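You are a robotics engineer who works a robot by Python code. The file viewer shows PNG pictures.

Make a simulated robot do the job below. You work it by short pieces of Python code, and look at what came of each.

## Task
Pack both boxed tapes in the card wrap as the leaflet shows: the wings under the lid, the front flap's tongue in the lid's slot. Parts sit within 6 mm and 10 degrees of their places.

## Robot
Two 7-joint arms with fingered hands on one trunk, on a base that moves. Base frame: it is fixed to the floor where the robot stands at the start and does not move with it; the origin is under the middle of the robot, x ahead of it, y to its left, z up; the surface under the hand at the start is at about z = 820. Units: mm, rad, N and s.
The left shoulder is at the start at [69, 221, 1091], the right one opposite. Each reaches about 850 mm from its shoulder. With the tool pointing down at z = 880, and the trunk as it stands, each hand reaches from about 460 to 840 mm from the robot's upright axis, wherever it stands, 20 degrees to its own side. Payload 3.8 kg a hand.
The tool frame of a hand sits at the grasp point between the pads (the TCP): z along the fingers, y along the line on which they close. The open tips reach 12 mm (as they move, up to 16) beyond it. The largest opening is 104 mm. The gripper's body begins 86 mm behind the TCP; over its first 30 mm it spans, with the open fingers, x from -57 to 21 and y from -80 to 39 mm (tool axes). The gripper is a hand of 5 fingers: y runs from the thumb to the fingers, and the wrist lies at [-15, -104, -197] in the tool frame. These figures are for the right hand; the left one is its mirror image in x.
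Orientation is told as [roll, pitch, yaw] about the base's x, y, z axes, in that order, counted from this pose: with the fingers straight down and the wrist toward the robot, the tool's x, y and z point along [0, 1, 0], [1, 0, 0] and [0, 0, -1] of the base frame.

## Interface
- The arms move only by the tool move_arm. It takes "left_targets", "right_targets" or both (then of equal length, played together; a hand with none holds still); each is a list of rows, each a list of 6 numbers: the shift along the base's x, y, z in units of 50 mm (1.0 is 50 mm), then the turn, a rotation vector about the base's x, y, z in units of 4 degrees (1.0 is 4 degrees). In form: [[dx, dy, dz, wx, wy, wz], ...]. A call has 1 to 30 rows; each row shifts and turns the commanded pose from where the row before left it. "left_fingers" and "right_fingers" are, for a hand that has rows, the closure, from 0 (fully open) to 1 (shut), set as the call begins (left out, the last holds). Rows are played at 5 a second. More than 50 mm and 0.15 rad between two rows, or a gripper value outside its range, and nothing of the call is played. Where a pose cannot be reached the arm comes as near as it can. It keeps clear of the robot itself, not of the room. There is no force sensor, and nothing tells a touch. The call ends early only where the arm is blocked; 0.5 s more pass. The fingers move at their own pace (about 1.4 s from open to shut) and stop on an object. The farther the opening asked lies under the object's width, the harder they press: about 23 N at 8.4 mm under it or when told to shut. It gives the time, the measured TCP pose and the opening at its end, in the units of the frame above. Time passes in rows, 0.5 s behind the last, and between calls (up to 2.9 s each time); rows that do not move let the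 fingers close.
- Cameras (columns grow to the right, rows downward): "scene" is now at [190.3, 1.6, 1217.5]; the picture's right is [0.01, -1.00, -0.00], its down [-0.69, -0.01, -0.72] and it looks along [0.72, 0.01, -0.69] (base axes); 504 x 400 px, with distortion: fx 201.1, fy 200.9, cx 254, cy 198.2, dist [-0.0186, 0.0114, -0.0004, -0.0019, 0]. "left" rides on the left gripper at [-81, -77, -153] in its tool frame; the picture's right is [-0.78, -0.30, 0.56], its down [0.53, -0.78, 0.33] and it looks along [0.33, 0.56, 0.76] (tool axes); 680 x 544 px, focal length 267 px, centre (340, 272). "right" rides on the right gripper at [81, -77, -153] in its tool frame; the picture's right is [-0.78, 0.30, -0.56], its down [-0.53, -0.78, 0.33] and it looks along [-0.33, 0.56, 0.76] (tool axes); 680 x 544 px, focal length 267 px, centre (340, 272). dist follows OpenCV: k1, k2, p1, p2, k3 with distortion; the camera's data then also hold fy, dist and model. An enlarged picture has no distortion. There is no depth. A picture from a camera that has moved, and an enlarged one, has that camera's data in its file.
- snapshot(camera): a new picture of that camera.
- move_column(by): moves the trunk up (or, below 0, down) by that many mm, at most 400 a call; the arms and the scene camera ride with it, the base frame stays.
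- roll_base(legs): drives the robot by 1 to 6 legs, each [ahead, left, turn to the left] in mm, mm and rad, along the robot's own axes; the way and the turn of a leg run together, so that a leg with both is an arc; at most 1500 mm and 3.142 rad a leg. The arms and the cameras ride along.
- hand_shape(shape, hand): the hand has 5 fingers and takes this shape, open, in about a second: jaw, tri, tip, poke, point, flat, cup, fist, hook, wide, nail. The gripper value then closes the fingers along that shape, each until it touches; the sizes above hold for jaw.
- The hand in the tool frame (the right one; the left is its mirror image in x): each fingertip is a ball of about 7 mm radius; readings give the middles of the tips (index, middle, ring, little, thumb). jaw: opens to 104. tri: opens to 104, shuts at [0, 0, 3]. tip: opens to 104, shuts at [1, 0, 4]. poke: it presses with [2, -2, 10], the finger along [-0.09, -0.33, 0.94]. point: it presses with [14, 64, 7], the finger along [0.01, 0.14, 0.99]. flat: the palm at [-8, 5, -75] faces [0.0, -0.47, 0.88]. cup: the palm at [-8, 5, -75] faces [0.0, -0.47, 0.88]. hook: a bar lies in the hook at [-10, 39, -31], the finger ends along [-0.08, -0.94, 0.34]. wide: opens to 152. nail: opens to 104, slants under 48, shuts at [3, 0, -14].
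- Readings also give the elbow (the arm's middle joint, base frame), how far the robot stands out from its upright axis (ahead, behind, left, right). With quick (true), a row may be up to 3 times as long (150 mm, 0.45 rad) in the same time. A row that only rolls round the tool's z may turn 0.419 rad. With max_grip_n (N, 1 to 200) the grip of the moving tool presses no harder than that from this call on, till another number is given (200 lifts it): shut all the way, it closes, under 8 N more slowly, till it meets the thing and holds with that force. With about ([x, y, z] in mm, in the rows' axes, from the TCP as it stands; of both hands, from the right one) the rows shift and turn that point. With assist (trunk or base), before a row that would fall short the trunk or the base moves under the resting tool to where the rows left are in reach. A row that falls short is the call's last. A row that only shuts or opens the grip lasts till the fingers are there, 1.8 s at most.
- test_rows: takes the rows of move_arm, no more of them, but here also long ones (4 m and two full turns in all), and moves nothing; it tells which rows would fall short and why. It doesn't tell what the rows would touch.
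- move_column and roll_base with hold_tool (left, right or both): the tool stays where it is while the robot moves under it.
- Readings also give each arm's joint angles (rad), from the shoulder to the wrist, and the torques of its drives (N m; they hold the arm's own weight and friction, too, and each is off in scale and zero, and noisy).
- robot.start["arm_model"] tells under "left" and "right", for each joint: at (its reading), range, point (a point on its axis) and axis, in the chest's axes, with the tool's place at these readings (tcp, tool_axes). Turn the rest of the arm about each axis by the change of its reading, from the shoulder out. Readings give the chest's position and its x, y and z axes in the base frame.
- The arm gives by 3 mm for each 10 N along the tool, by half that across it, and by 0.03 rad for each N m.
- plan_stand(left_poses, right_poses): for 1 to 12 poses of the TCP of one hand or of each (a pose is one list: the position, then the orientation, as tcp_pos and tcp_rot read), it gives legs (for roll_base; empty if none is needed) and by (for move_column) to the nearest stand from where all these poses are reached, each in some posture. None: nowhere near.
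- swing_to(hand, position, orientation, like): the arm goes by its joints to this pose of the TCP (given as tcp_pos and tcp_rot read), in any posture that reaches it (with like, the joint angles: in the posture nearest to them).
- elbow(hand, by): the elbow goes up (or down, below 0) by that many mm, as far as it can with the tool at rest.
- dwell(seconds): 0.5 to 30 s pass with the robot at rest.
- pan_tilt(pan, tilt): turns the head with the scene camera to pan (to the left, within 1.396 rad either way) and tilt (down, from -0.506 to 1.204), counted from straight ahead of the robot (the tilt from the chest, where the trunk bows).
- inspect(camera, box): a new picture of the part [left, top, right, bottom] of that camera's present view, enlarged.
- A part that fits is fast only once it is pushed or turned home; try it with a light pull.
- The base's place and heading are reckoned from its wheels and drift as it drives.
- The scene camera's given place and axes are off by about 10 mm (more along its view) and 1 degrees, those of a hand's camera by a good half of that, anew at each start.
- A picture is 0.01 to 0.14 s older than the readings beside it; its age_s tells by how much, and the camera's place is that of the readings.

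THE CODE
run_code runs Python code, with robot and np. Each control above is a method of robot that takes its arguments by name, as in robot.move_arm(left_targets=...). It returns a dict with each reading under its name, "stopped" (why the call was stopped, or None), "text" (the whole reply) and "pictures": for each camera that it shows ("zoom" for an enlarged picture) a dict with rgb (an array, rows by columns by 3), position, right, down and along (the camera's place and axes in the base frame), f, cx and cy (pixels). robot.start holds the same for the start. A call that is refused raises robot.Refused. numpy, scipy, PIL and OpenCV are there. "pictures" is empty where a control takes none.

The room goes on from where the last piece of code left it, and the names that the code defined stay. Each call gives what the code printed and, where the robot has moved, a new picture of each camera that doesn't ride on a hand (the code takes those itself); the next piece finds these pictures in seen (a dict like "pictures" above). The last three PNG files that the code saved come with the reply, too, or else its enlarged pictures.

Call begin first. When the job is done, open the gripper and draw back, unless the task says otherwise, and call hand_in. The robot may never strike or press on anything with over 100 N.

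Request:
begin()

```text
The code runs in /workdir/runs/start0.
time_s: 0.0
left_tcp_pos: [427.7, 388.8, 1035.0]
left_tcp_rot: [0.001, -0.001, 0.0]
left_gripper_width: 103.7
left_shape: jaw
left_fingertips: [[-6.0, 57.7, 2.5], [10.7, 59.5, 3.5], [27.9, 60.3, -0.2], [42.8, 57.1, -19.3], [0.1, -58.6, 2.2]]
left_joint angles: [0.419, 1.15, 0.499, 2.168, 1.267, -1.803, 0.368]
left_joint torques: [7.05, 9.82, 6.12, 0.35, -0.13, 0.84, -0.15]
left_elbow: [118.6, 492.2, 992.8]
right_tcp_pos: [561.6, -95.7, 1043.4]
right_tcp_rot: [0.0, 0.0, -0.001]
right_gripper_width: 103.5
right_shape: jaw
right_fingertips: [[6.0, 58.7, 2.7], [-11.2, 59.0, 4.0], [-28.1, 59.1, -0.4], [-43.0, 56.7, -19.2], [0.2, -58.9, 2.0]]
right_joint angles: [1.686, 0.607, -1.023, 1.81, -2.131, 1.759, -2.161]
right_joint torques: [15.72, -0.62, 6.82, 1.46, -0.44, -0.37, -0.18]
right_elbow: [322.0, -368.5, 1082.4]
trunk travel left (down, up): [-175.0, 281.0]
robot x, y, heading: [-0.6, -1.4, -0.004]
stands out: [638.0, 316.0, 567.0, 443.0]
chest position: [31.5, 0.7, 1099.2]
chest axes: [[0.9785, 0.0, -0.2062], [0.0, 1.0, -0.0001], [0.2062, 0.0001, 0.9785]]
head pan, tilt: [0.014, 0.555]
at 0 s; pictures: scene
```

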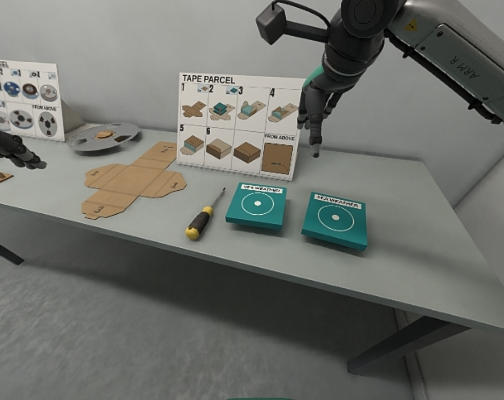

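```python
from PIL import Image
import json
print({k:v for k,v in robot.start.items() if k not in('pictures','text')})
p=robot.start['pictures']['scene']
print({k:v for k,v in p.items() if k!='rgb'})
r=robot.inspect(camera='scene',box=[170,65,310,185])
Image.fromarray(r['pictures']['zoom']['rgb']).save('a.png')
print({k:v for k,v in r['pictures']['zoom'].items() if k!='rgb'}, r['pictures']['zoom']['rgb'].shape)
r=robot.inspect(camera='scene',box=[70,120,210,230])
Image.fromarray(r['pictures']['zoom']['rgb']).save('b.png')
r=robot.inspect(camera='scene',box=[210,160,380,270])
Image.fromarray(r['pictures']['zoom']['rgb']).save('c.png')
```

```text
{'stopped': None, 'time_s': 0.0, 'left_tcp_pos': [427.7, 388.8, 1035.0], 'left_tcp_rot': [0.001, -0.001, 0.0], 'left_gripper_width': 103.7, 'left_shape': 'jaw', 'left_fingertips': [[-6.0, 57.7, 2.5], [10.7, 59.5, 3.5], [27.9, 60.3, -0.2], [42.8, 57.1, -19.3], [0.1, -58.6, 2.2]], 'left_joint angles': [0.419, 1.15, 0.499, 2.168, 1.267, -1.803, 0.368], 'left_joint torques': [7.05, 9.82, 6.12, 0.35, -0.13, 0.84, -0.15], 'left_elbow': [118.6, 492.2, 992.8], 'right_tcp_pos': [561.6, -95.7, 1043.4], 'right_tcp_rot': [0.0, 0.0, -0.001], 'right_gripper_width': 103.5, 'right_shape': 'jaw', 'right_fingertips': [[6.0, 58.7, 2.7], [-11.2, 59.0, 4.0], [-28.1, 59.1, -0.4], [-43.0, 56.7, -19.2], [0.2, -58.9, 2.0]], 'right_joint angles': [1.686, 0.607, -1.023, 1.81, -2.131, 1.759, -2.161], 'right_joint torques': [15.72, -0.62, 6.82, 1.46, -0.44, -0.37, -0.18], 'right_elbow': [322.0, -368.5, 1082.4], 'trunk travel left (down, up)': [-175.0, 281.0], 'robot x, y, heading': [-0.6, -1.4, -0.004], 'stands out': [638.0, 316.0, 567.0, 443.0], 'chest position': [31.5, 0.7, 1099.2], 'chest axes': [[0.9785, 0.0, -0.2062], [0.0, 1.0, -0.0001], [0.2062, 0.0001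, 0.9785]], 'head pan, tilt': [0.014, 0.555], 'arm_model': {'left': {'at': [0.41905, 1.15052, 0.49916, 2.16718, 1.26728, -1.80327, 0.36914], 'range': [[-1.15192, 2.96706], [-0.40143, 2.56563], [-2.56563, 2.56563], [0.03491, 2.51327], [-2.86234, 2.86234], [-2.00713, 2.00713], [-3.00197, 3.00197]], 'point': [[39.7, 152.0, 0.2], [39.7, 221.0, 0.2], [54.2, 301.0, -32.4], [106.6, 493.4, -86.2], [165.4, 482.1, 4.9], [259.8, 403.8, 191.2], [301.2, 403.8, 155.1]], 'axis': [[0.0, -1.0, -0.0001], [0.9134, 0.0, 0.4071], [-0.1661, -0.913, 0.3725], [0.7636, -0.3581, -0.5373], [-0.423, 0.3512, -0.8353], [-0.2372, -0.9326, -0.272], [-0.7536, 0.0, 0.6574]], 'slides': [False, False, False, False, False, False, False], 'tcp': [402.6, 388.8, 19.8], 'tool_axes': [[0.0, 1.0, 0.0001], [0.9785, -0.0001, 0.2062], [0.2062, 0.0001, -0.9785]]}, 'right': {'at': [1.68651, 0.60755, -1.02294, 1.80956, -2.13175, 1.75859, -2.16142], 'range': [[-1.15192, 2.96706], [-0.40143, 2.56563], [-2.56563, 2.56563], [0.03491, 2.51327], [-2.86234, 2.86234], [-2.00713, 2.00713], [-3.00197, 3.00197]], 'point': [[39.7, -152.2, 0.2], [39.7, -221.2, 0.2], [111.1, -271.2, 8.5], [290.3, -367.2, 44.9], [339.7, -293.1, 107.8], [388.5, -111.1, 227.2], [430.0, -111.1, 191.0]], 'axis': [[0.0, -1.0, -0.0001], [0.1158, 0.0001, -0.9933], [0.8155, -0.5709, 0.095], [-0.3942, -0.4277, 0.8134], [0.2189, 0.8159, 0.5351], [-0.546, 0.5569, -0.6258], [0.7535, 0.0001, -0.6574]], 'slides': [False, False, False, False, False, False, False], 'tcp': [531.4, -96.1, 55.7], 'tool_axes': [[0.0, 1.0, 0.0001], [0.9785, 0.0, 0.2062], [0.2062, 0.0001, -0.9785]]}}}
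{'position': array([ 190.3,    1.6, 1217.5]), 'right': array([ 0.0137, -0.9999, -0.0028]), 'down': array([-0.6911, -0.0075, -0.7227]), 'along': array([ 0.7227,  0.0119, -0.6911]), 'f': 201.1, 'cx': 254.0, 'cy': 198.2, 'fy': 200.9, 'dist': array([-0.0186,  0.0114, -0.0004, -0.0019,  0.    ]), 'model': 'radial', 'age_s': 0.081}
{'position': array([ 190.3,    1.6, 1217.5]), 'right': array([ 0.0137, -0.9999, -0.0028]), 'down': array([-0.6911, -0.0075, -0.7227]), 'along': array([ 0.7227,  0.0119, -0.6911]), 'f': 657.0, 'cx': 297.0, 'cy': 438.6, 'age_s': 0.081} (396, 504, 3)
at 0 s; pictures: a.png, b.png, c.png
```

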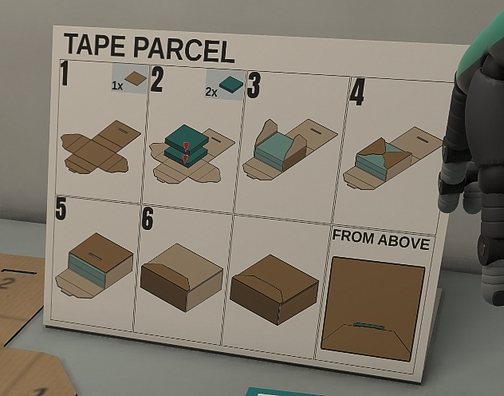

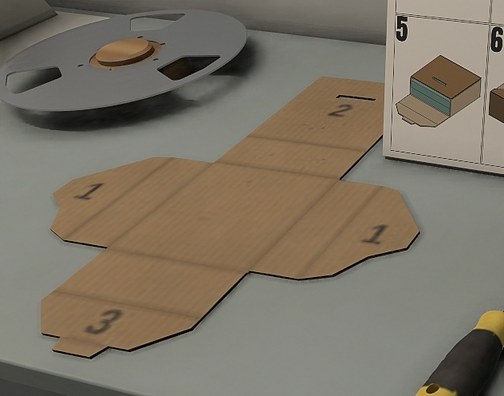

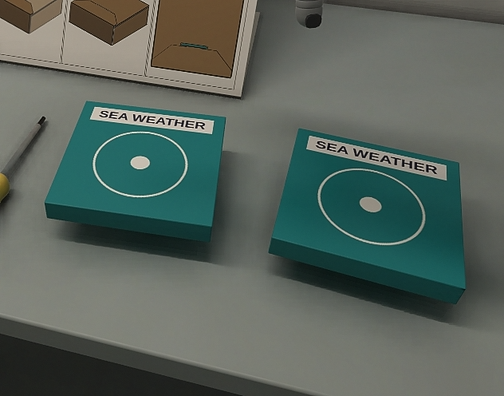

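```python
def zoom(cam,box,name,scale=1):
    r=robot.inspect(camera=cam,box=box)
    p=r['pictures']['zoom']
    im=Image.fromarray(p['rgb'])
    if scale!=1: im=im.resize((int(im.width*scale),int(im.height*scale)),Image.LANCZOS)
    im.save(name); return p
zoom('scene',[178,80,242,130],'a.png',2)
zoom('scene',[236,82,302,132],'b.png',2)
zoom('scene',[176,116,300,180],'c.png',2.5)
```

```text
at 0 s; pictures: a.png, b.png, c.png
```

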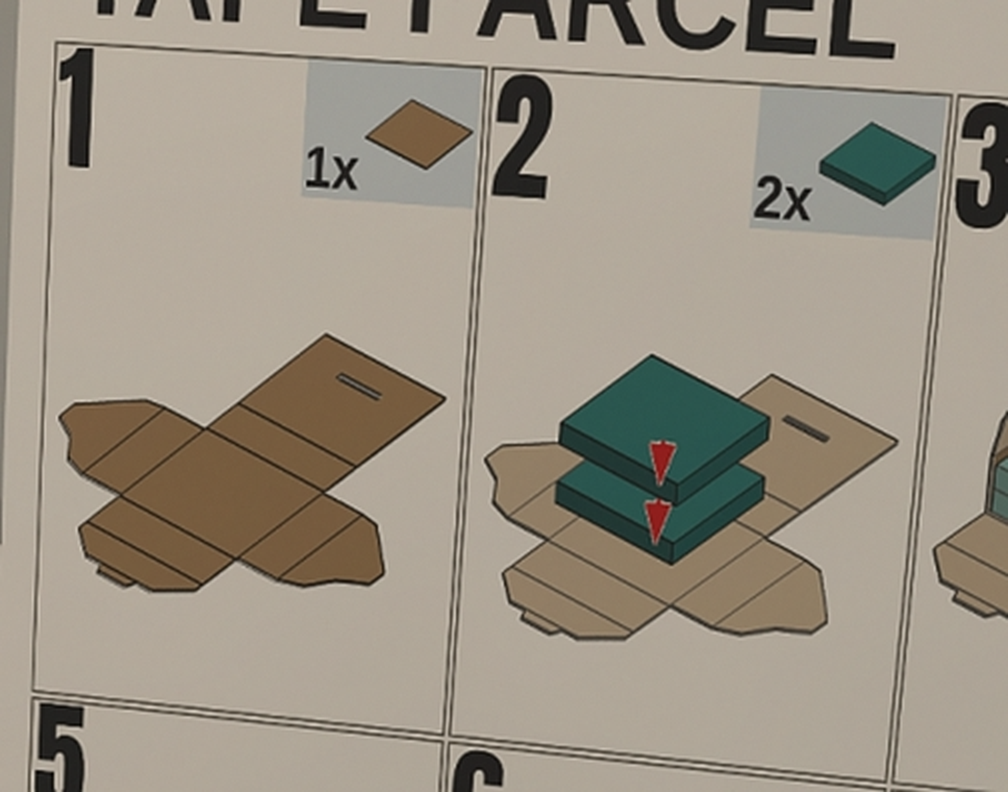

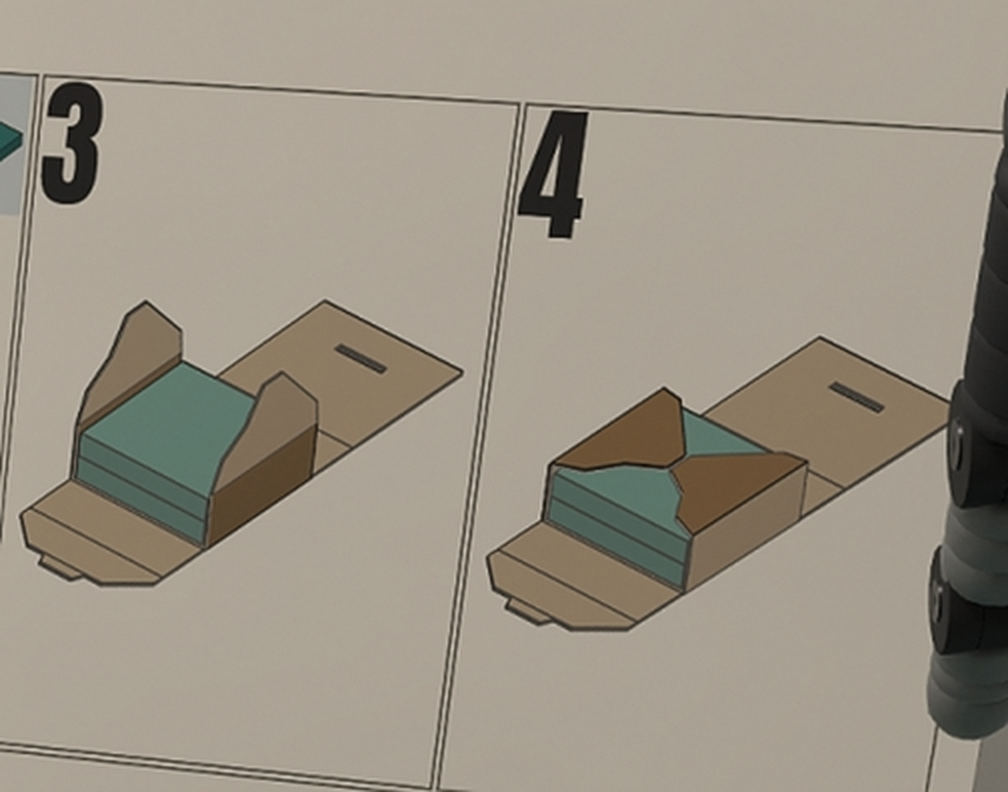

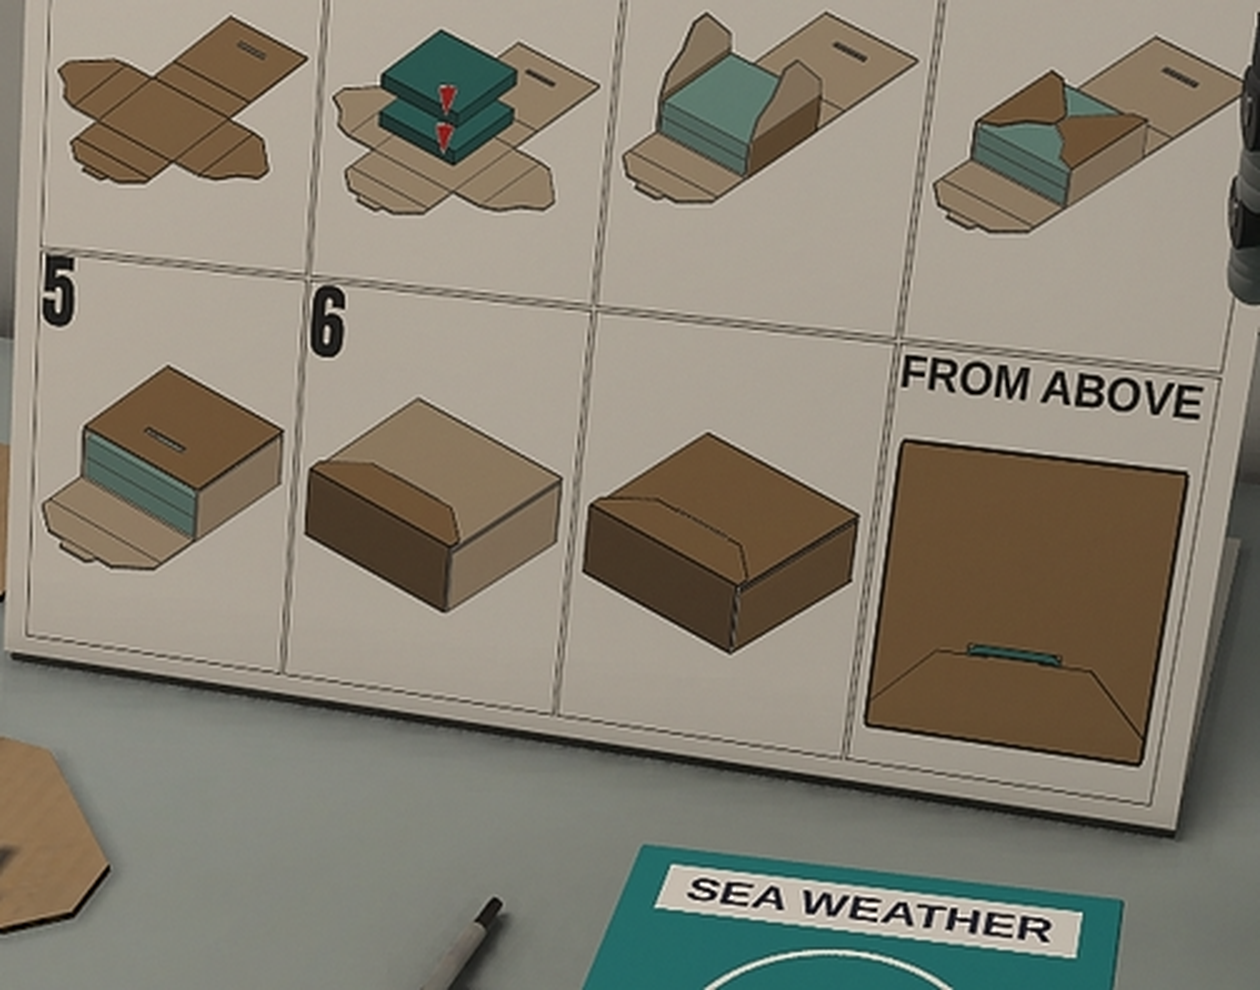

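```python
def snap(cam,name=None,scale=1):
    r=robot.snapshot(camera=cam)
    p=r['pictures'][cam]
    im=Image.fromarray(p['rgb'])
    if scale!=1: im=im.resize((int(im.width*scale),int(im.height*scale)),Image.LANCZOS)
    im.save(name or cam+'.png'); return p
pl=snap('left');pr=snap('right');ps=snap('scene',scale=2)
for p in (pl,pr): print({k:v for k,v in p.items() if k!='rgb'})
```

```text
{'position': array([ 350.4,  307.8, 1186.7]), 'right': array([-0.2965, -0.7759, -0.5567]), 'down': array([-0.7761,  0.5355, -0.333 ]), 'along': array([ 0.5565,  0.3333, -0.7611]), 'f': 267.2, 'cx': 340.0, 'cy': 272.0, 'age_s': 0.097}
{'position': array([ 487.2,  -14.4, 1196.3]), 'right': array([ 0.2967, -0.7753,  0.5576]), 'down': array([-0.7764, -0.5358, -0.3319]), 'along': array([ 0.5561, -0.3344, -0.7609]), 'f': 267.2, 'cx': 340.0, 'cy': 272.0, 'age_s': 0.094}
at 0 s; pictures: left.png, right.png, scene.png
```

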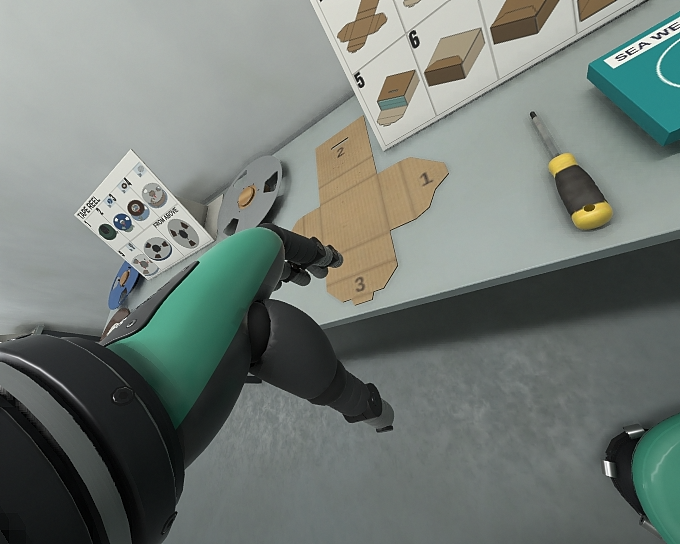

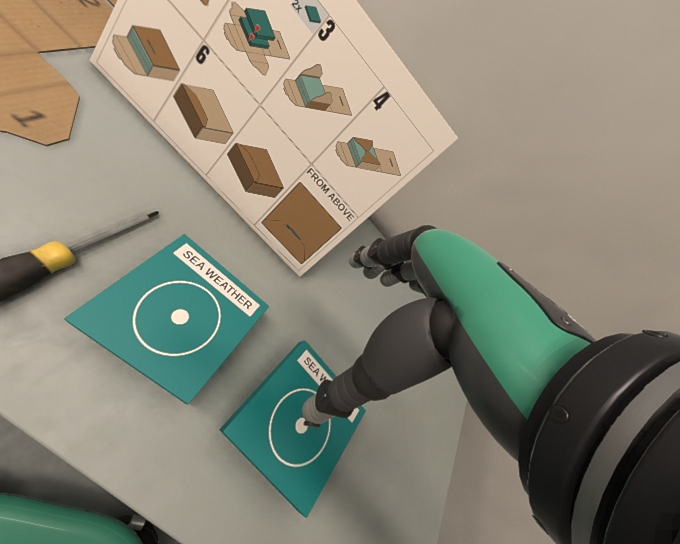

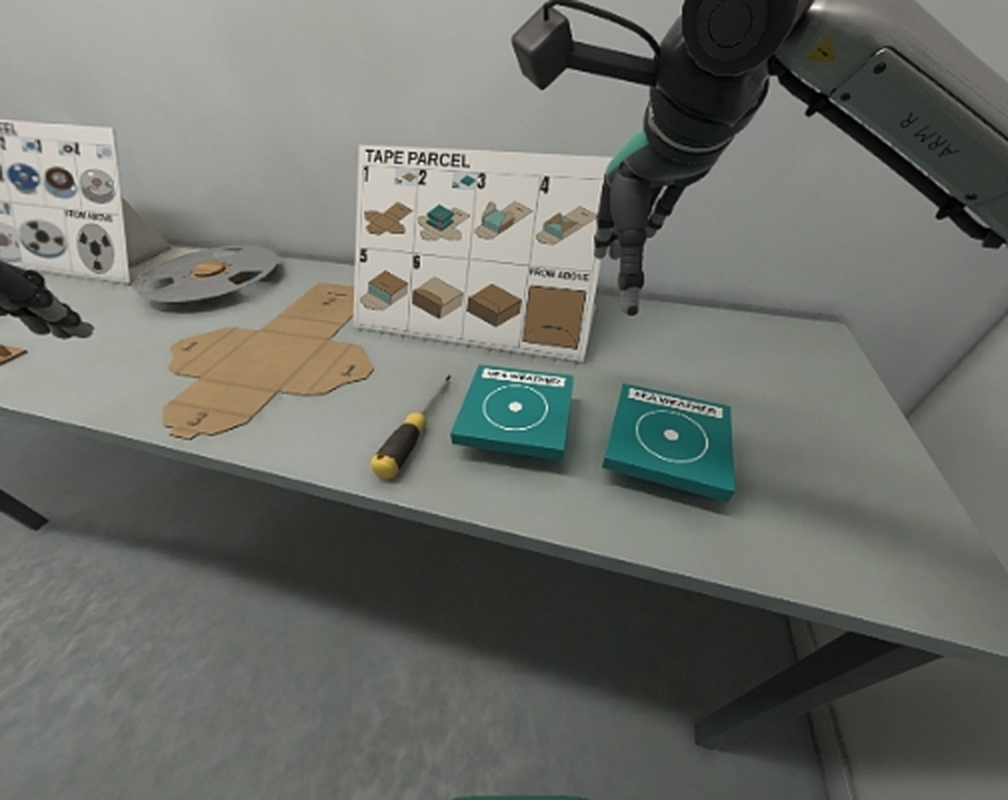

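```python
import cv2
from scipy.spatial.transform import Rotation as Rot
np.set_printoptions(precision=1,suppress=True,linewidth=160)
def ray(p,uv):
    u,v=uv
    fy=p.get('fy',p['f'])
    if 'dist' in p and p['dist'] is not None:
        K=np.array([[p['f'],0,p['cx']],[0,fy,p['cy']],[0,0,1.]])
        x,y=cv2.undistortPoints(np.array([[[u,v]]],float),K,np.array(p['dist'],float))[0,0]
    else: x,y=(u-p['cx'])/p['f'],(v-p['cy'])/fy
    d=np.array(p['right'])*x+np.array(p['down'])*y+np.array(p['along'])
    return np.array(p['position'],float),d/np.linalg.norm(d)
def onz(p,uv,z):
    o,d=ray(p,uv); return o+d*(z-o[2])/d[2]
def tri(*obs):
    A=np.zeros((3,3));b=np.zeros(3);rs=[ray(p,uv) for p,uv in obs]
    for o,d in rs:
        M=np.eye(3)-np.outer(d,d);A+=M;b+=M@o
    X=np.linalg.solve(A,b)
    return X,np.array([np.linalg.norm(np.cross(X-o,d)) for o,d in rs])
def proj(p,X):
    X=np.atleast_2d(np.array(X,float))-np.array(p['position'])
    c=np.stack([X@np.array(p['right']),X@np.array(p['down']),X@np.array(p['along'])],1)
    x=c[:,0]/c[:,2];y=c[:,1]/c[:,2]
    if 'dist' in p and p['dist'] is not None:
        k1,k2,p1,p2,k3=p['dist'];r2=x*x+y*y;k=1+k1*r2+k2*r2**2+k3*r2**3
        x,y=x*k+2*p1*x*y+p2*(r2+2*x*x),y*k+p1*(r2+2*y*y)+2*p2*x*y
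    return np.stack([x*p['f']+p['cx'],y*p.get('fy',p['f'])+p['cy']],1)
print('box1 c',tri((ps,(257.7,203.3)),(pr,(180,316.5))))
print('box2 c',tri((ps,(335.3,217.5)),(pr,(301,426))))
for a,b in [((239.5,182.5),(184,234.5)),((287,187),(269,307)),((282.5,224.5),(188,404)),((226,216.5),(65,318.5))]:
    print(tri((ps,a),(pr,b)))
for a,b in [((311.5,191.5),(303,340.5)),((367,245),(306,516)),((302,228),(221,430))]:
    print(tri((ps,a),(pr,b)))
print('leaflet corner',tri((ps,(176.5,164)),(pr,(90,63)),(pl,(383,149))), tri((ps,(292,180)),(pr,(300,276))))
print('screwdriver tip',tri((ps,(224,188)),(pr,(158,213)),(pl,(531,112))))
for n,uv in dict(edge1=(0,204),edge2=(250,268),edge3=(503,328),far=(420,160),far2=(150,130)).items(): print(n,onz(ps,uv,820))
for n,uv in dict(tongue=(92,218),lidL=(160,142),wingR=(186,184),wingL=(85,181),c1=(129.5,165),c2=(165,169),c3=(140,195.5),c4=(98,189)).items(): print(n,onz(ps,uv,820))
```

```text
box1 c (array([564. ,  -1.9, 841.6]), array([0., 0.]))
box2 c (array([ 509., -190.,  851.]), array([1.3, 1.3]))
(array([658.1,  52.7, 834.9]), array([0.1, 0.1]))
(array([624.9, -86. , 847. ]), array([1.1, 1.1]))
(array([488.2, -59.4, 848. ]), array([0.6, 0.6]))
(array([516.3,  77.7, 843.1]), array([1.7, 1.7]))
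(array([ 606.7, -151.6,  846.8]), array([0.7, 0.7]))
(array([ 429.7, -233. ,  854. ]), array([0., 0.]))
(array([ 477.1, -103. ,  849.6]), array([0.6, 0.6]))
leaflet corner (array([817.1, 292.1, 805.2]), array([12.1,  6.6,  6.6])) (array([ 723.9, -119.8,  794. ]), array([1.8, 1.8]))
screwdriver tip (array([670.8,  98.7, 808.5]), array([7. , 6.6, 4.6]))
edge1 [574.5 712.1 820. ]
edge2 [393.4  13.8 820. ]
edge3 [ 290.8 -420.3  820. ]
far [ 811.3 -587.5  820. ]
far2 [1042.3  478.7  820. ]
tongue [526.4 429.6 820. ]
lidL [932.8 394.9 820. ]
wingR [667.3 219.6 820. ]
wingL [678.8 543.8 820. ]
c1 [768.5 443.6 820. ]
c2 [745.9 311.5 820. ]
c3 [613.7 340.5 820. ]
c4 [641.  480.4 820. ]
at 0 s; pictures: none, as the robot has not moved
```

```python
r=robot.pan_tilt(pan=1.0,tilt=0.7); Image.fromarray(r['pictures']['scene']['rgb']).resize((1008,800),Image.LANCZOS).save('a.png')
r=robot.pan_tilt(pan=0,tilt=1.2); Image.fromarray(r['pictures']['scene']['rgb']).resize((1008,800),Image.LANCZOS).save('b.png')
r=robot.pan_tilt(pan=-1.0,tilt=0.6); Image.fromarray(r['pictures']['scene']['rgb']).resize((1008,800),Image.LANCZOS).save('c.png')
r=robot.pan_tilt(pan=0.2,tilt=0.55)
print(r['text'])
```

```text
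Traceback (most recent call last):
  File "code5", line 2, in <module>
    r=robot.pan_tilt(pan=1.0,tilt=0.7); Image.fromarray(r['pictures']['scene']['rgb']).resize((1008,800),Image.LANCZOS).save('a.png')
                                                        ~~~~~~~~~~~~~^^^^^^^^^
KeyError: 'scene'
at 2 s; pictures: scene
```

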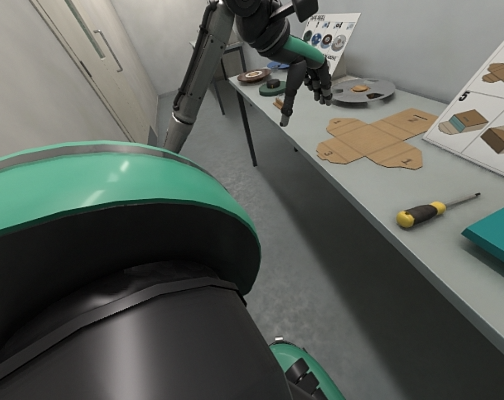

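```python
pA=seen['scene']
r=robot.pan_tilt(pan=0,tilt=1.2); pB=snap('scene','b.png',2)
r=robot.pan_tilt(pan=-1.0,tilt=0.6); pC=snap('scene','c.png',2)
r=robot.pan_tilt(pan=0.2,tilt=0.55)
print(r['text'])
for p in(pA,pB,pC):print(p['position'],p['along']*1000)
```

```text
time_s: 6.8
left_tcp_pos: [427.6, 388.8, 1035.1]
left_tcp_rot: [0.001, -0.001, 0.0]
left_gripper_width: 103.7
left_shape: jaw
left_fingertips: [[-6.0, 57.7, 2.5], [10.7, 59.5, 3.5], [27.9, 60.3, -0.2], [42.8, 57.1, -19.3], [0.1, -58.6, 2.2]]
left_joint angles: [0.419, 1.15, 0.499, 2.168, 1.267, -1.803, 0.368]
left_joint torques: [6.49, 9.69, 6.78, 0.7, -0.11, 0.83, -0.13]
left_elbow: [118.6, 492.2, 992.8]
right_tcp_pos: [561.5, -95.7, 1043.4]
right_tcp_rot: [0.0, 0.0, -0.001]
right_gripper_width: 103.5
right_shape: jaw
right_fingertips: [[6.0, 58.7, 2.7], [-11.2, 59.0, 4.0], [-28.1, 59.1, -0.4], [-43.0, 56.7, -19.2], [0.2, -58.9, 2.0]]
right_joint angles: [1.686, 0.607, -1.023, 1.81, -2.131, 1.759, -2.161]
right_joint torques: [15.31, 0.08, 5.91, 1.4, -0.42, -0.39, -0.27]
right_elbow: [322.0, -368.5, 1082.4]
trunk travel left (down, up): [-175.0, 281.0]
robot x, y, heading: [-0.6, -1.4, -0.004]
stands out: [638.0, 316.0, 567.0, 443.0]
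chest position: [31.5, 0.7, 1099.2]
chest axes: [[0.9785, 0.0, -0.2062], [0.0, 1.0, -0.0001], [0.2062, 0.0001, 0.9785]]
head pan, tilt: [0.199, 0.55]
[ 138.1   81.3 1213.8] [ 271.3  643.6 -715.6]
[ 138.7    0.2 1172.4] [ 161.4    0.2 -986.9]
[ 142.5  -84.7 1222.9] [ 320.7 -693.9 -644.7]
at 7 s; pictures: scene, b.png, c.png
```

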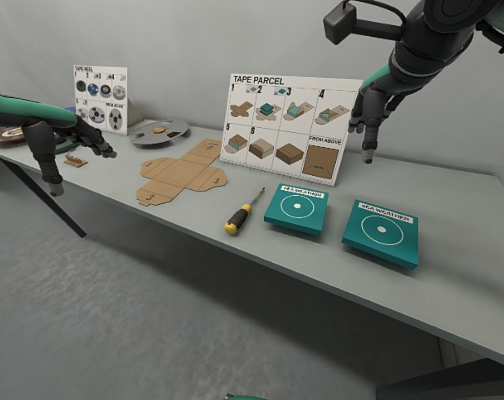

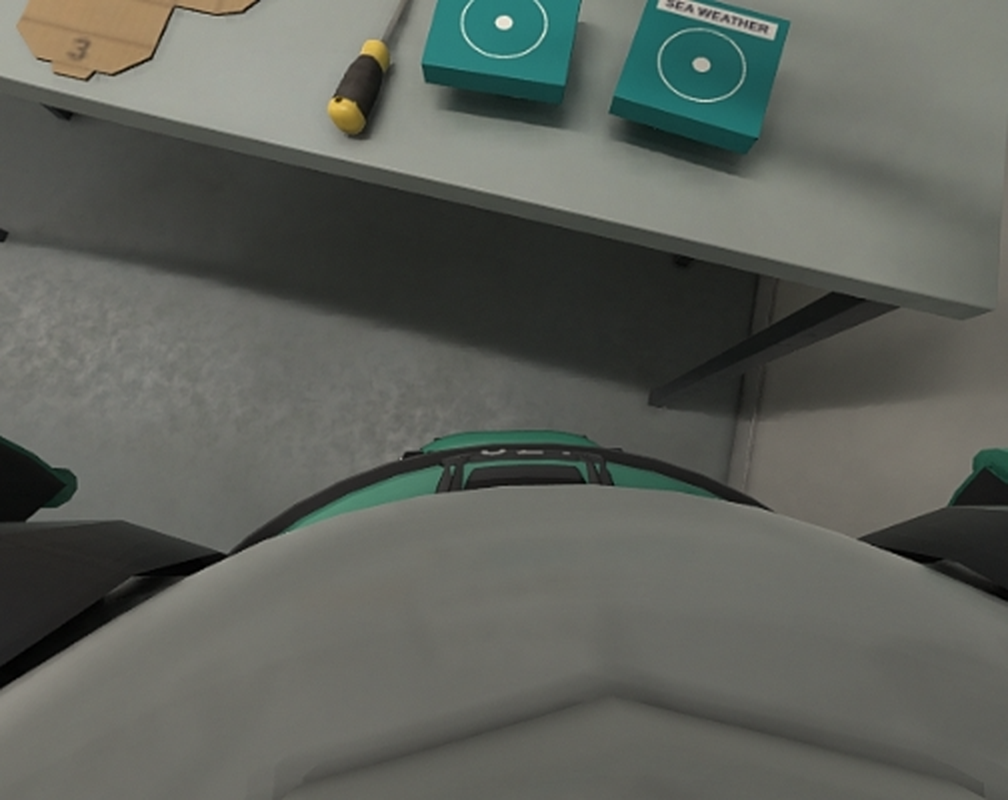

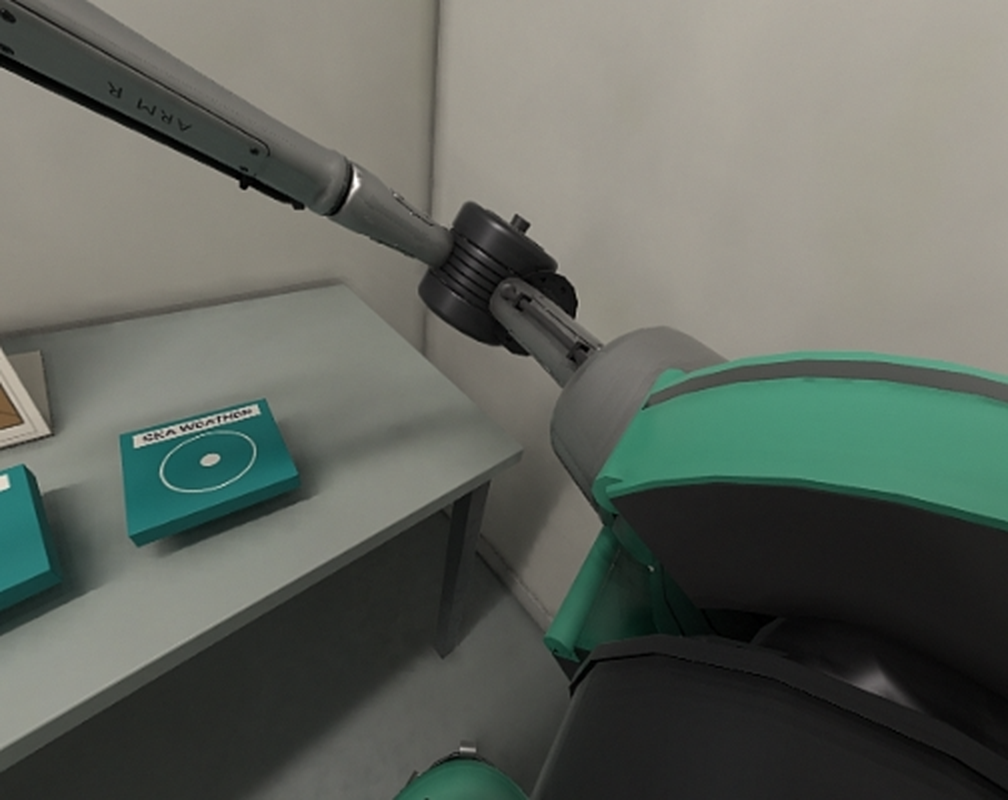

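```python
r=robot.roll_base(legs=[[0,400,0],[0,0,-0.24],[100,0,0]])
print(r['text'])
r=robot.pan_tilt(pan=0,tilt=0.6)
ps=snap('scene','a.png',2); pl=snap('left'); pr=snap('right')
```

```text
time_s: 11.8
left_tcp_pos: [609.4, 646.8, 1033.4]
left_tcp_rot: [0.001, 0.002, -0.246]
left_gripper_width: 103.7
left_shape: jaw
left_fingertips: [[-6.0, 57.7, 2.5], [10.7, 59.5, 3.5], [27.9, 60.3, -0.2], [42.8, 57.1, -19.3], [0.1, -58.6, 2.2]]
left_joint angles: [0.419, 1.15, 0.499, 2.166, 1.267, -1.803, 0.368]
left_joint torques: [7.09, 10.11, 6.03, 0.46, -0.02, 0.77, -0.14]
left_elbow: [330.4, 824.0, 992.8]
right_tcp_pos: [618.9, 144.7, 1043.7]
right_tcp_rot: [0.002, 0.001, -0.246]
right_gripper_width: 103.5
right_shape: jaw
right_fingertips: [[6.0, 58.7, 2.7], [-11.2, 59.0, 4.0], [-28.1, 59.1, -0.4], [-43.0, 56.7, -19.2], [0.2, -58.9, 2.0]]
right_joint angles: [1.686, 0.607, -1.023, 1.81, -2.131, 1.759, -2.161]
right_joint torques: [16.36, -0.12, 6.85, 1.68, -0.37, -0.2, -0.23]
right_elbow: [319.6, -57.8, 1083.9]
trunk travel left (down, up): [-175.0, 281.0]
robot x, y, heading: [95.9, 375.5, -0.244]
stands out: [639.0, 379.0, 567.0, 443.0]
chest position: [125.8, 366.1, 1099.8]
chest axes: [[0.9488, -0.2385, -0.2071], [0.2438, 0.9698, -0.0001], [0.2009, -0.0504, 0.9783]]
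head pan, tilt: [0.199, 0.552]
at 13 s; pictures: scene, a.png, left.png, right.png
```

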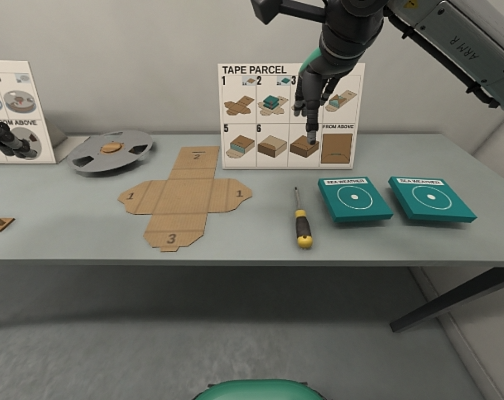

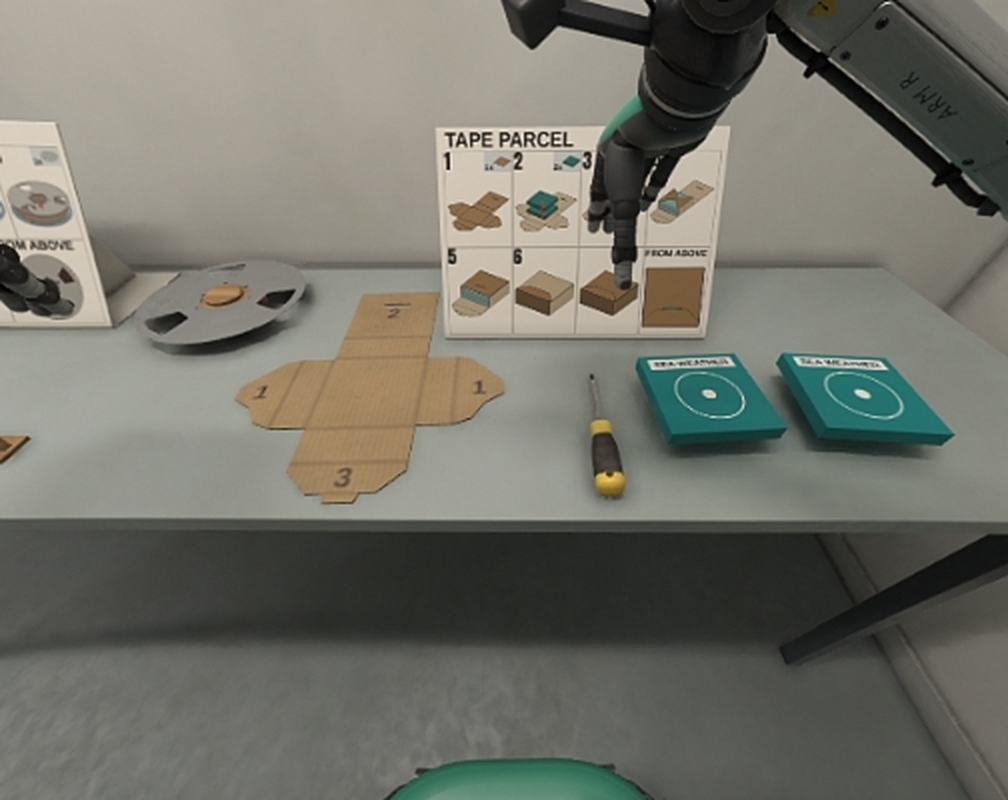

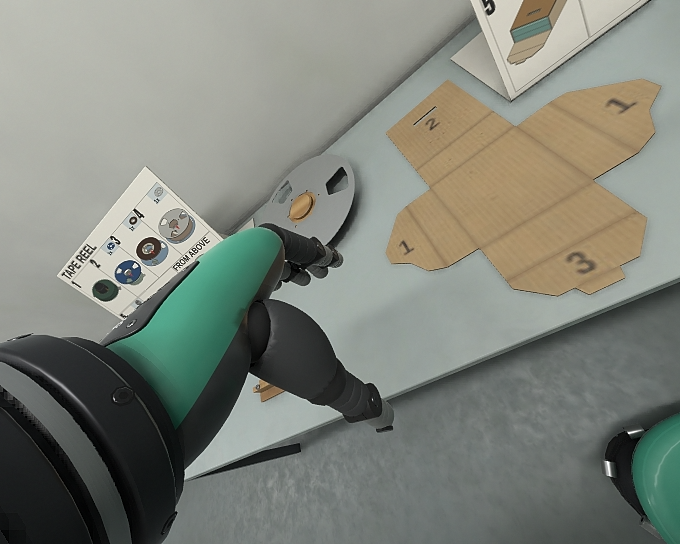

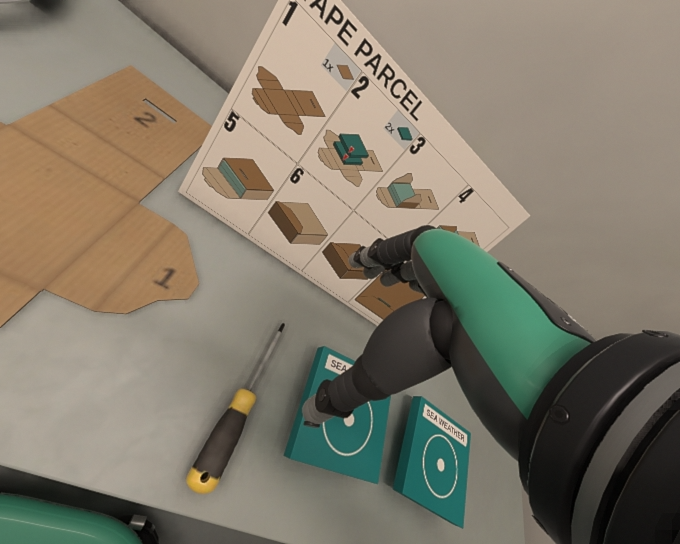

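```python
import pickle
TH=-0.244; O=np.array([95.9,375.5,0.])
RT=Rot.from_euler('z',TH).as_matrix()   # table->base
R0=np.array([[0,1,0],[1,0,0],[0,0,-1.]]).T
def toT(p): return RT.T@(np.array(p,float)-O)
def toB(p): return RT@np.array(p,float)+O
def rpy(r,p,y): return Rot.from_euler('xyz',[r,p,y],degrees=True).as_matrix()@R0
def torpy(R): return Rot.from_matrix(R@R0.T).as_euler('xyz',degrees=True)
def meas(r,h): return toT(r[h+'_tcp_pos']), RT.T@Rot.from_euler('xyz',r[h+'_tcp_rot']).as_matrix()@R0
def poseB(p,R): return list(map(float,toB(p)))+list(map(float,Rot.from_matrix(RT@R@R0.T).as_euler('xyz')))
S={'r':r}
CMD={h:meas(r,h) for h in('left','right')}
def picT(p,cam=None):
    q=dict(p); q['position']=toT(p['position'])
    for k in('right','down','along'): q[k]=RT.T@np.array(p[k])
    q['cam']=cam
    if cam in('left','right'): q['tcp']=meas(S['r'],cam)
    return q
def save(p,name,scale=1):
    im=Image.fromarray(p['rgb'] if isinstance(p,dict) else p)
    if scale!=1: im=im.resize((int(im.width*scale),int(im.height*scale)),Image.LANCZOS)
    im.save(name)
def snap(cam,name=None,scale=1):
    p=picT(robot.snapshot(camera=cam)['pictures'][cam],cam)
    if name: save(p,name,scale)
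    return p
def zoom(cam,box,name=None,scale=1):
    p=picT(robot.inspect(camera=cam,box=[int(round(b)) for b in box])['pictures']['zoom'],cam)
    if name: save(p,name,scale)
    return p
def show(r=None,hands=('left','right')):
    r=r or S['r']
    if r.get('stopped'): print('STOPPED:',r['stopped'])
    for h in hands:
        p,R=meas(r,h)
        print(h,'p',p,'rpy',torpy(R),'w',r[h+'_gripper_width'],r[h+'_shape'],'err',p-CMD[h][0],'rot err',np.degrees(Rot.from_matrix(R@CMD[h][1].T).as_rotvec()),'q',r[h+'_joint angles'])
def rows_for(start,wps,step,astep):
    p,R=start;rows=[]
    for (p2,R2) in wps:
        d=np.array(p2,float)-p; w=Rot.from_matrix(R2@R.T).as_rotvec()
        n=max(1,int(np.ceil(max(np.linalg.norm(d)/step,np.linalg.norm(w)/astep)-1e-6)))
        rows+= [list(RT@d/n/50)+list(np.degrees(RT@w)/n/4)]*n
        p,R=np.array(p2,float),R2
    return [[float(x) for x in a] for a in rows]
print(CMD)
ps=snap('scene')
z=zoom('scene',[110,135,260,255],'a.png',2)
z=zoom('left',[490,190,660,320],'b.png',1.5)
z=zoom('right',[60,190,220,330],'c.png',1.5)
```

```text
{'left': (array([ 431.6,  385.8, 1035.8]), array([[ 0.,  1.,  0.],
       [ 1., -0.,  0.],
       [ 0., -0., -1.]])), 'right': (array([ 562.9,  -97.1, 1043.8]), array([[ 0.,  1.,  0.],
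       [ 1., -0.,  0.],
       [ 0.,  0., -1.]]))}
at 13 s; pictures: a.png, b.png, c.png
```

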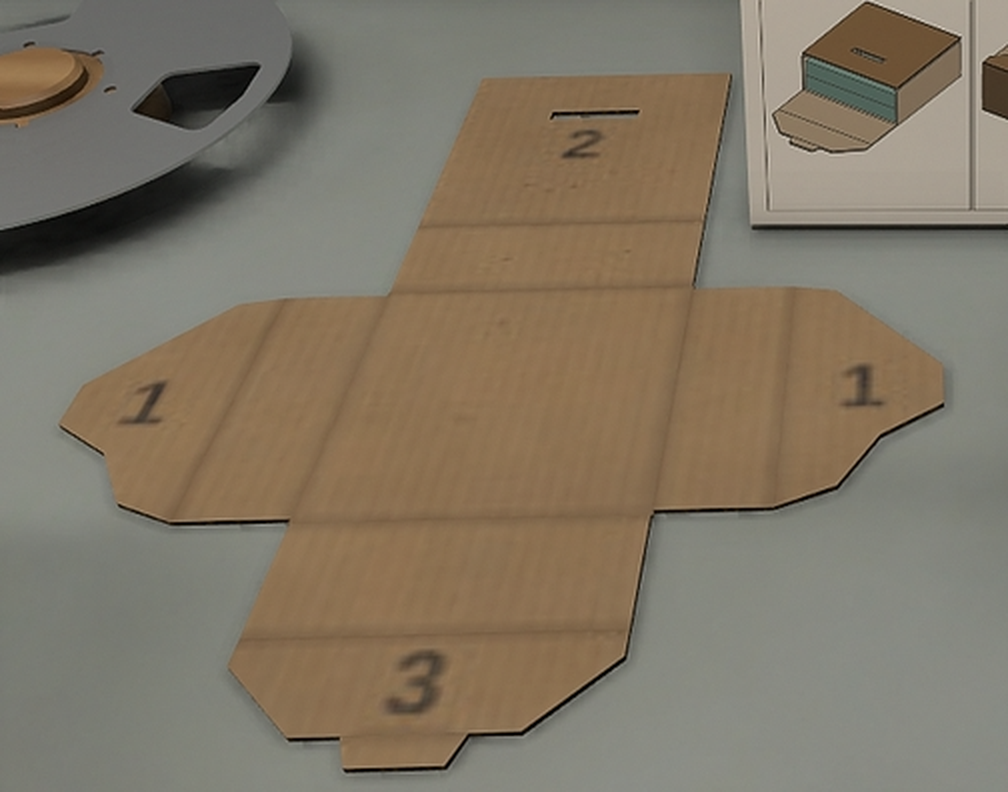

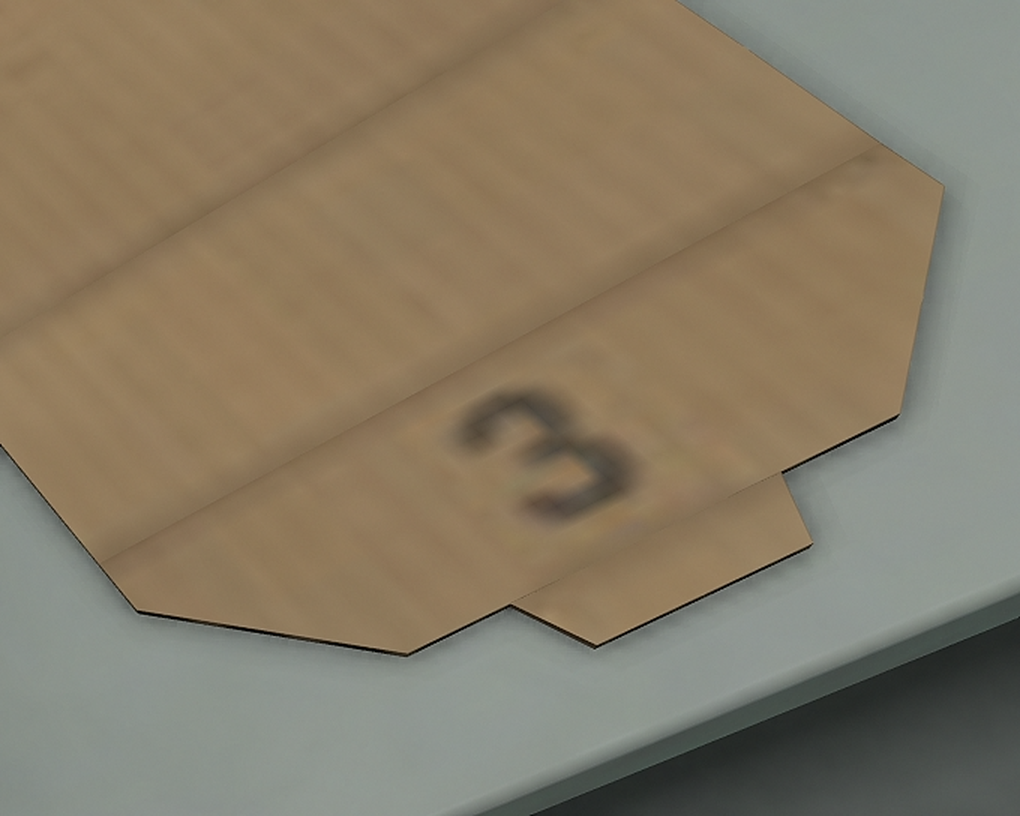

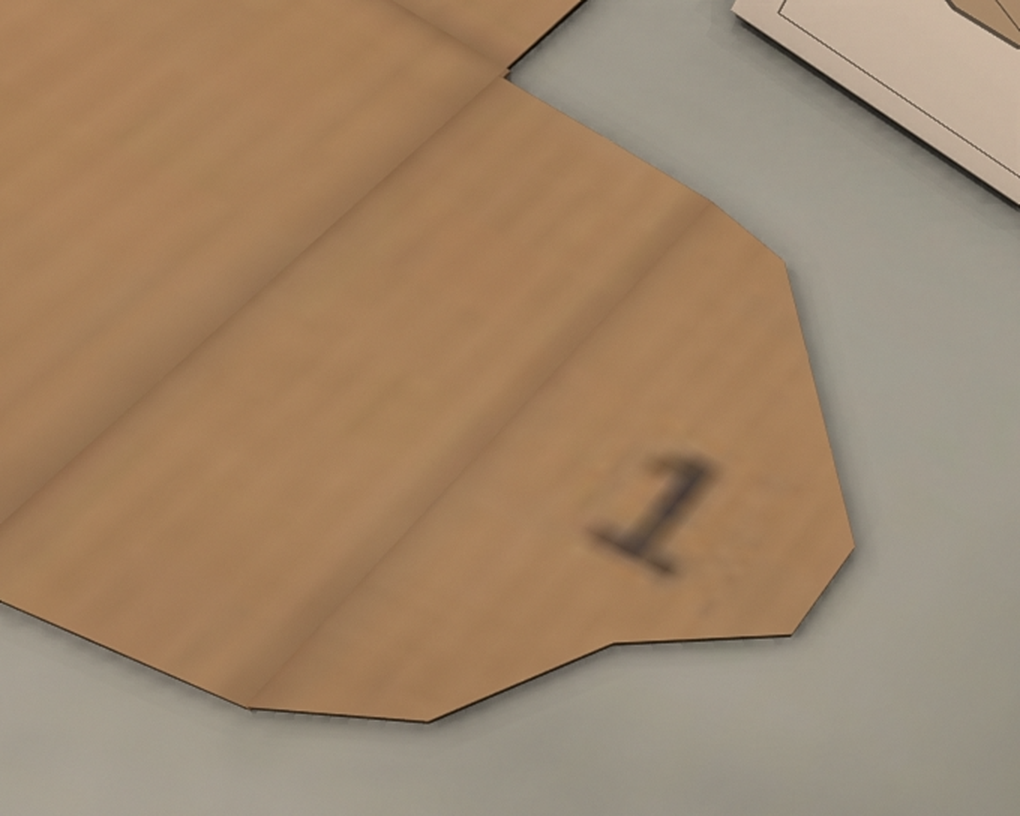

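```python
def go(left=None,right=None,step=25,astep=0.08,lf=None,rf=None,pad=0,quiet=False,**kw):
    """left/right: list of (p,R) waypoints in the table frame"""
    rows={}
    W={'left':left,'right':right}
    for h in W:
        if W[h] is not None and isinstance(W[h],tuple): W[h]=[W[h]]
    act=[h for h in W if W[h] is not None]
    if len(act)==2 and len(W['left'])==len(W['right']):
        rows={h:[] for h in act}; st={h:CMD[h] for h in act}
        for i in range(len(W['left'])):
            n=max(len(rows_for(st[h],[W[h][i]],step,astep)) for h in act)
            for h in act:
                a=rows_for(st[h],[W[h][i]],1e9,1e9)[0]; rows[h]+=[[x/n for x in a]]*n
                st[h]=(np.array(W[h][i][0],float),W[h][i][1])
    else:
        rows={h:rows_for(CMD[h],W[h],step,astep) for h in act}
    n=max(len(v) for v in rows.values())+pad
    for h in rows: rows[h]=rows[h]+[[0.]*6]*(n-len(rows[h]))
    for i in range(0,n,30):
        a=dict(kw)
        for h in rows: a[h+'_targets']=rows[h][i:i+30]
        if lf is not None: a['left_fingers']=float(lf)
        if rf is not None: a['right_fingers']=float(rf)
        r=robot.move_arm(**a); S['r']=r
        for h in rows:
            p,R=CMD[h]
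            for w in rows[h][i:i+30]:
                p=p+RT.T@np.array(w[:3])*50; R=Rot.from_rotvec(RT.T@np.radians(np.array(w[3:])*4)).as_matrix()@R
            CMD[h]=(p,R)
        if r['stopped']:
            show(r,act)
            for h in rows: CMD[h]=meas(r,h)
            raise RuntimeError('stopped: '+str(r['stopped']))
    if not quiet: show(r,act)
    return r
def test(h,wps,start=None):
    if isinstance(wps,tuple): wps=[wps]
    rows=rows_for(CMD[h],wps,1e9,1e9)
    r=robot.test_rows(**{h+'_targets':rows}); return r['text']
ps=snap('scene'); zs=zoom('scene',[110,135,260,255])
Vpx=np.array([(483,78),(731,73),(693,288),(793,287),(836,290),(944,363),(944,403),(879,437),(837,486),(775,507),(652,512),(626,655),(523,731),(469,733),(446,765),(344,769),(341,737),(289,738),(228,665),(288,520),(171,521),(119,504),(104,455),(60,425),(82,384),(241,303),(286,298),(388,294)])/2-0.25
V0=np.array([onz(zs,uv,820) for uv in Vpx]); print(V0[:,:2].T)
LP=[((431,386,1036),(0,0,0)),((500,320,990),(0,0,-30)),((540,400,990),(0,0,-60)),((470,300,1020),(15,15,-10)),((520,330,1000),(-15,-15,-20)),((560,330,1010),(0,20,10))]
RP=[((563,-97,1043),(0,0,0)),((520,-30,1000),(0,0,30)),((560,-90,1000),(0,0,60)),((500,-20,1020),(-15,15,10)),((520,-10,1000),(15,-15,20)),((560,10,1010),(0,20,-10))]
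print(test('left',[(np.array(p,float),rpy(*a)) for p,a in LP]))
print(test('right',[(np.array(p,float),rpy(*a)) for p,a in RP]))
```

```text
[[820.2 824.9 645.  645.6 643.5 595.8 571.8 552.6 526.4 515.8 513.4 448.3 418.3 417.6 405.8 404.4 416.2 415.9 444.5 509.7 509.3 517.8 543.4 560.  583.8 635.2
  638.6 641.2]
 [256.6 121.8 118.1  72.7  53.    3.7   3.6  29.9  45.4  68.7 115.9 114.8 144.3 162.2 166.8 199.9 204.7 221.9 253.2 254.9 299.6 323.3 340.4 365.8 367.7 319.7
  300.7 255.5]]
every row is in reach
left fingertips at the last pose, as now bent (base frame): [[771.0, 552.0, 987.0], [773.0, 569.0, 986.0], [776.0, 586.0, 989.0], [781.0, 601.0, 1008.0], [662.0, 566.0, 1028.0]]
right hand would fall short: row 3, 4 (row 3: joint 7 at its end (1 is at the shoulder); short by 25.0 mm and 0.192 rad; another posture of the arm reaches the last pose; with assist the robot looks for a place from which the rows are in reach)
right fingertips at the last pose, as now bent (base frame): [[692.0, 233.0, 987.0], [686.0, 217.0, 986.0], [680.0, 201.0, 990.0], [678.0, 186.0, 1008.0], [590.0, 272.0, 1028.0]]
at 13 s; pictures: scene, 030_zoom.png
```

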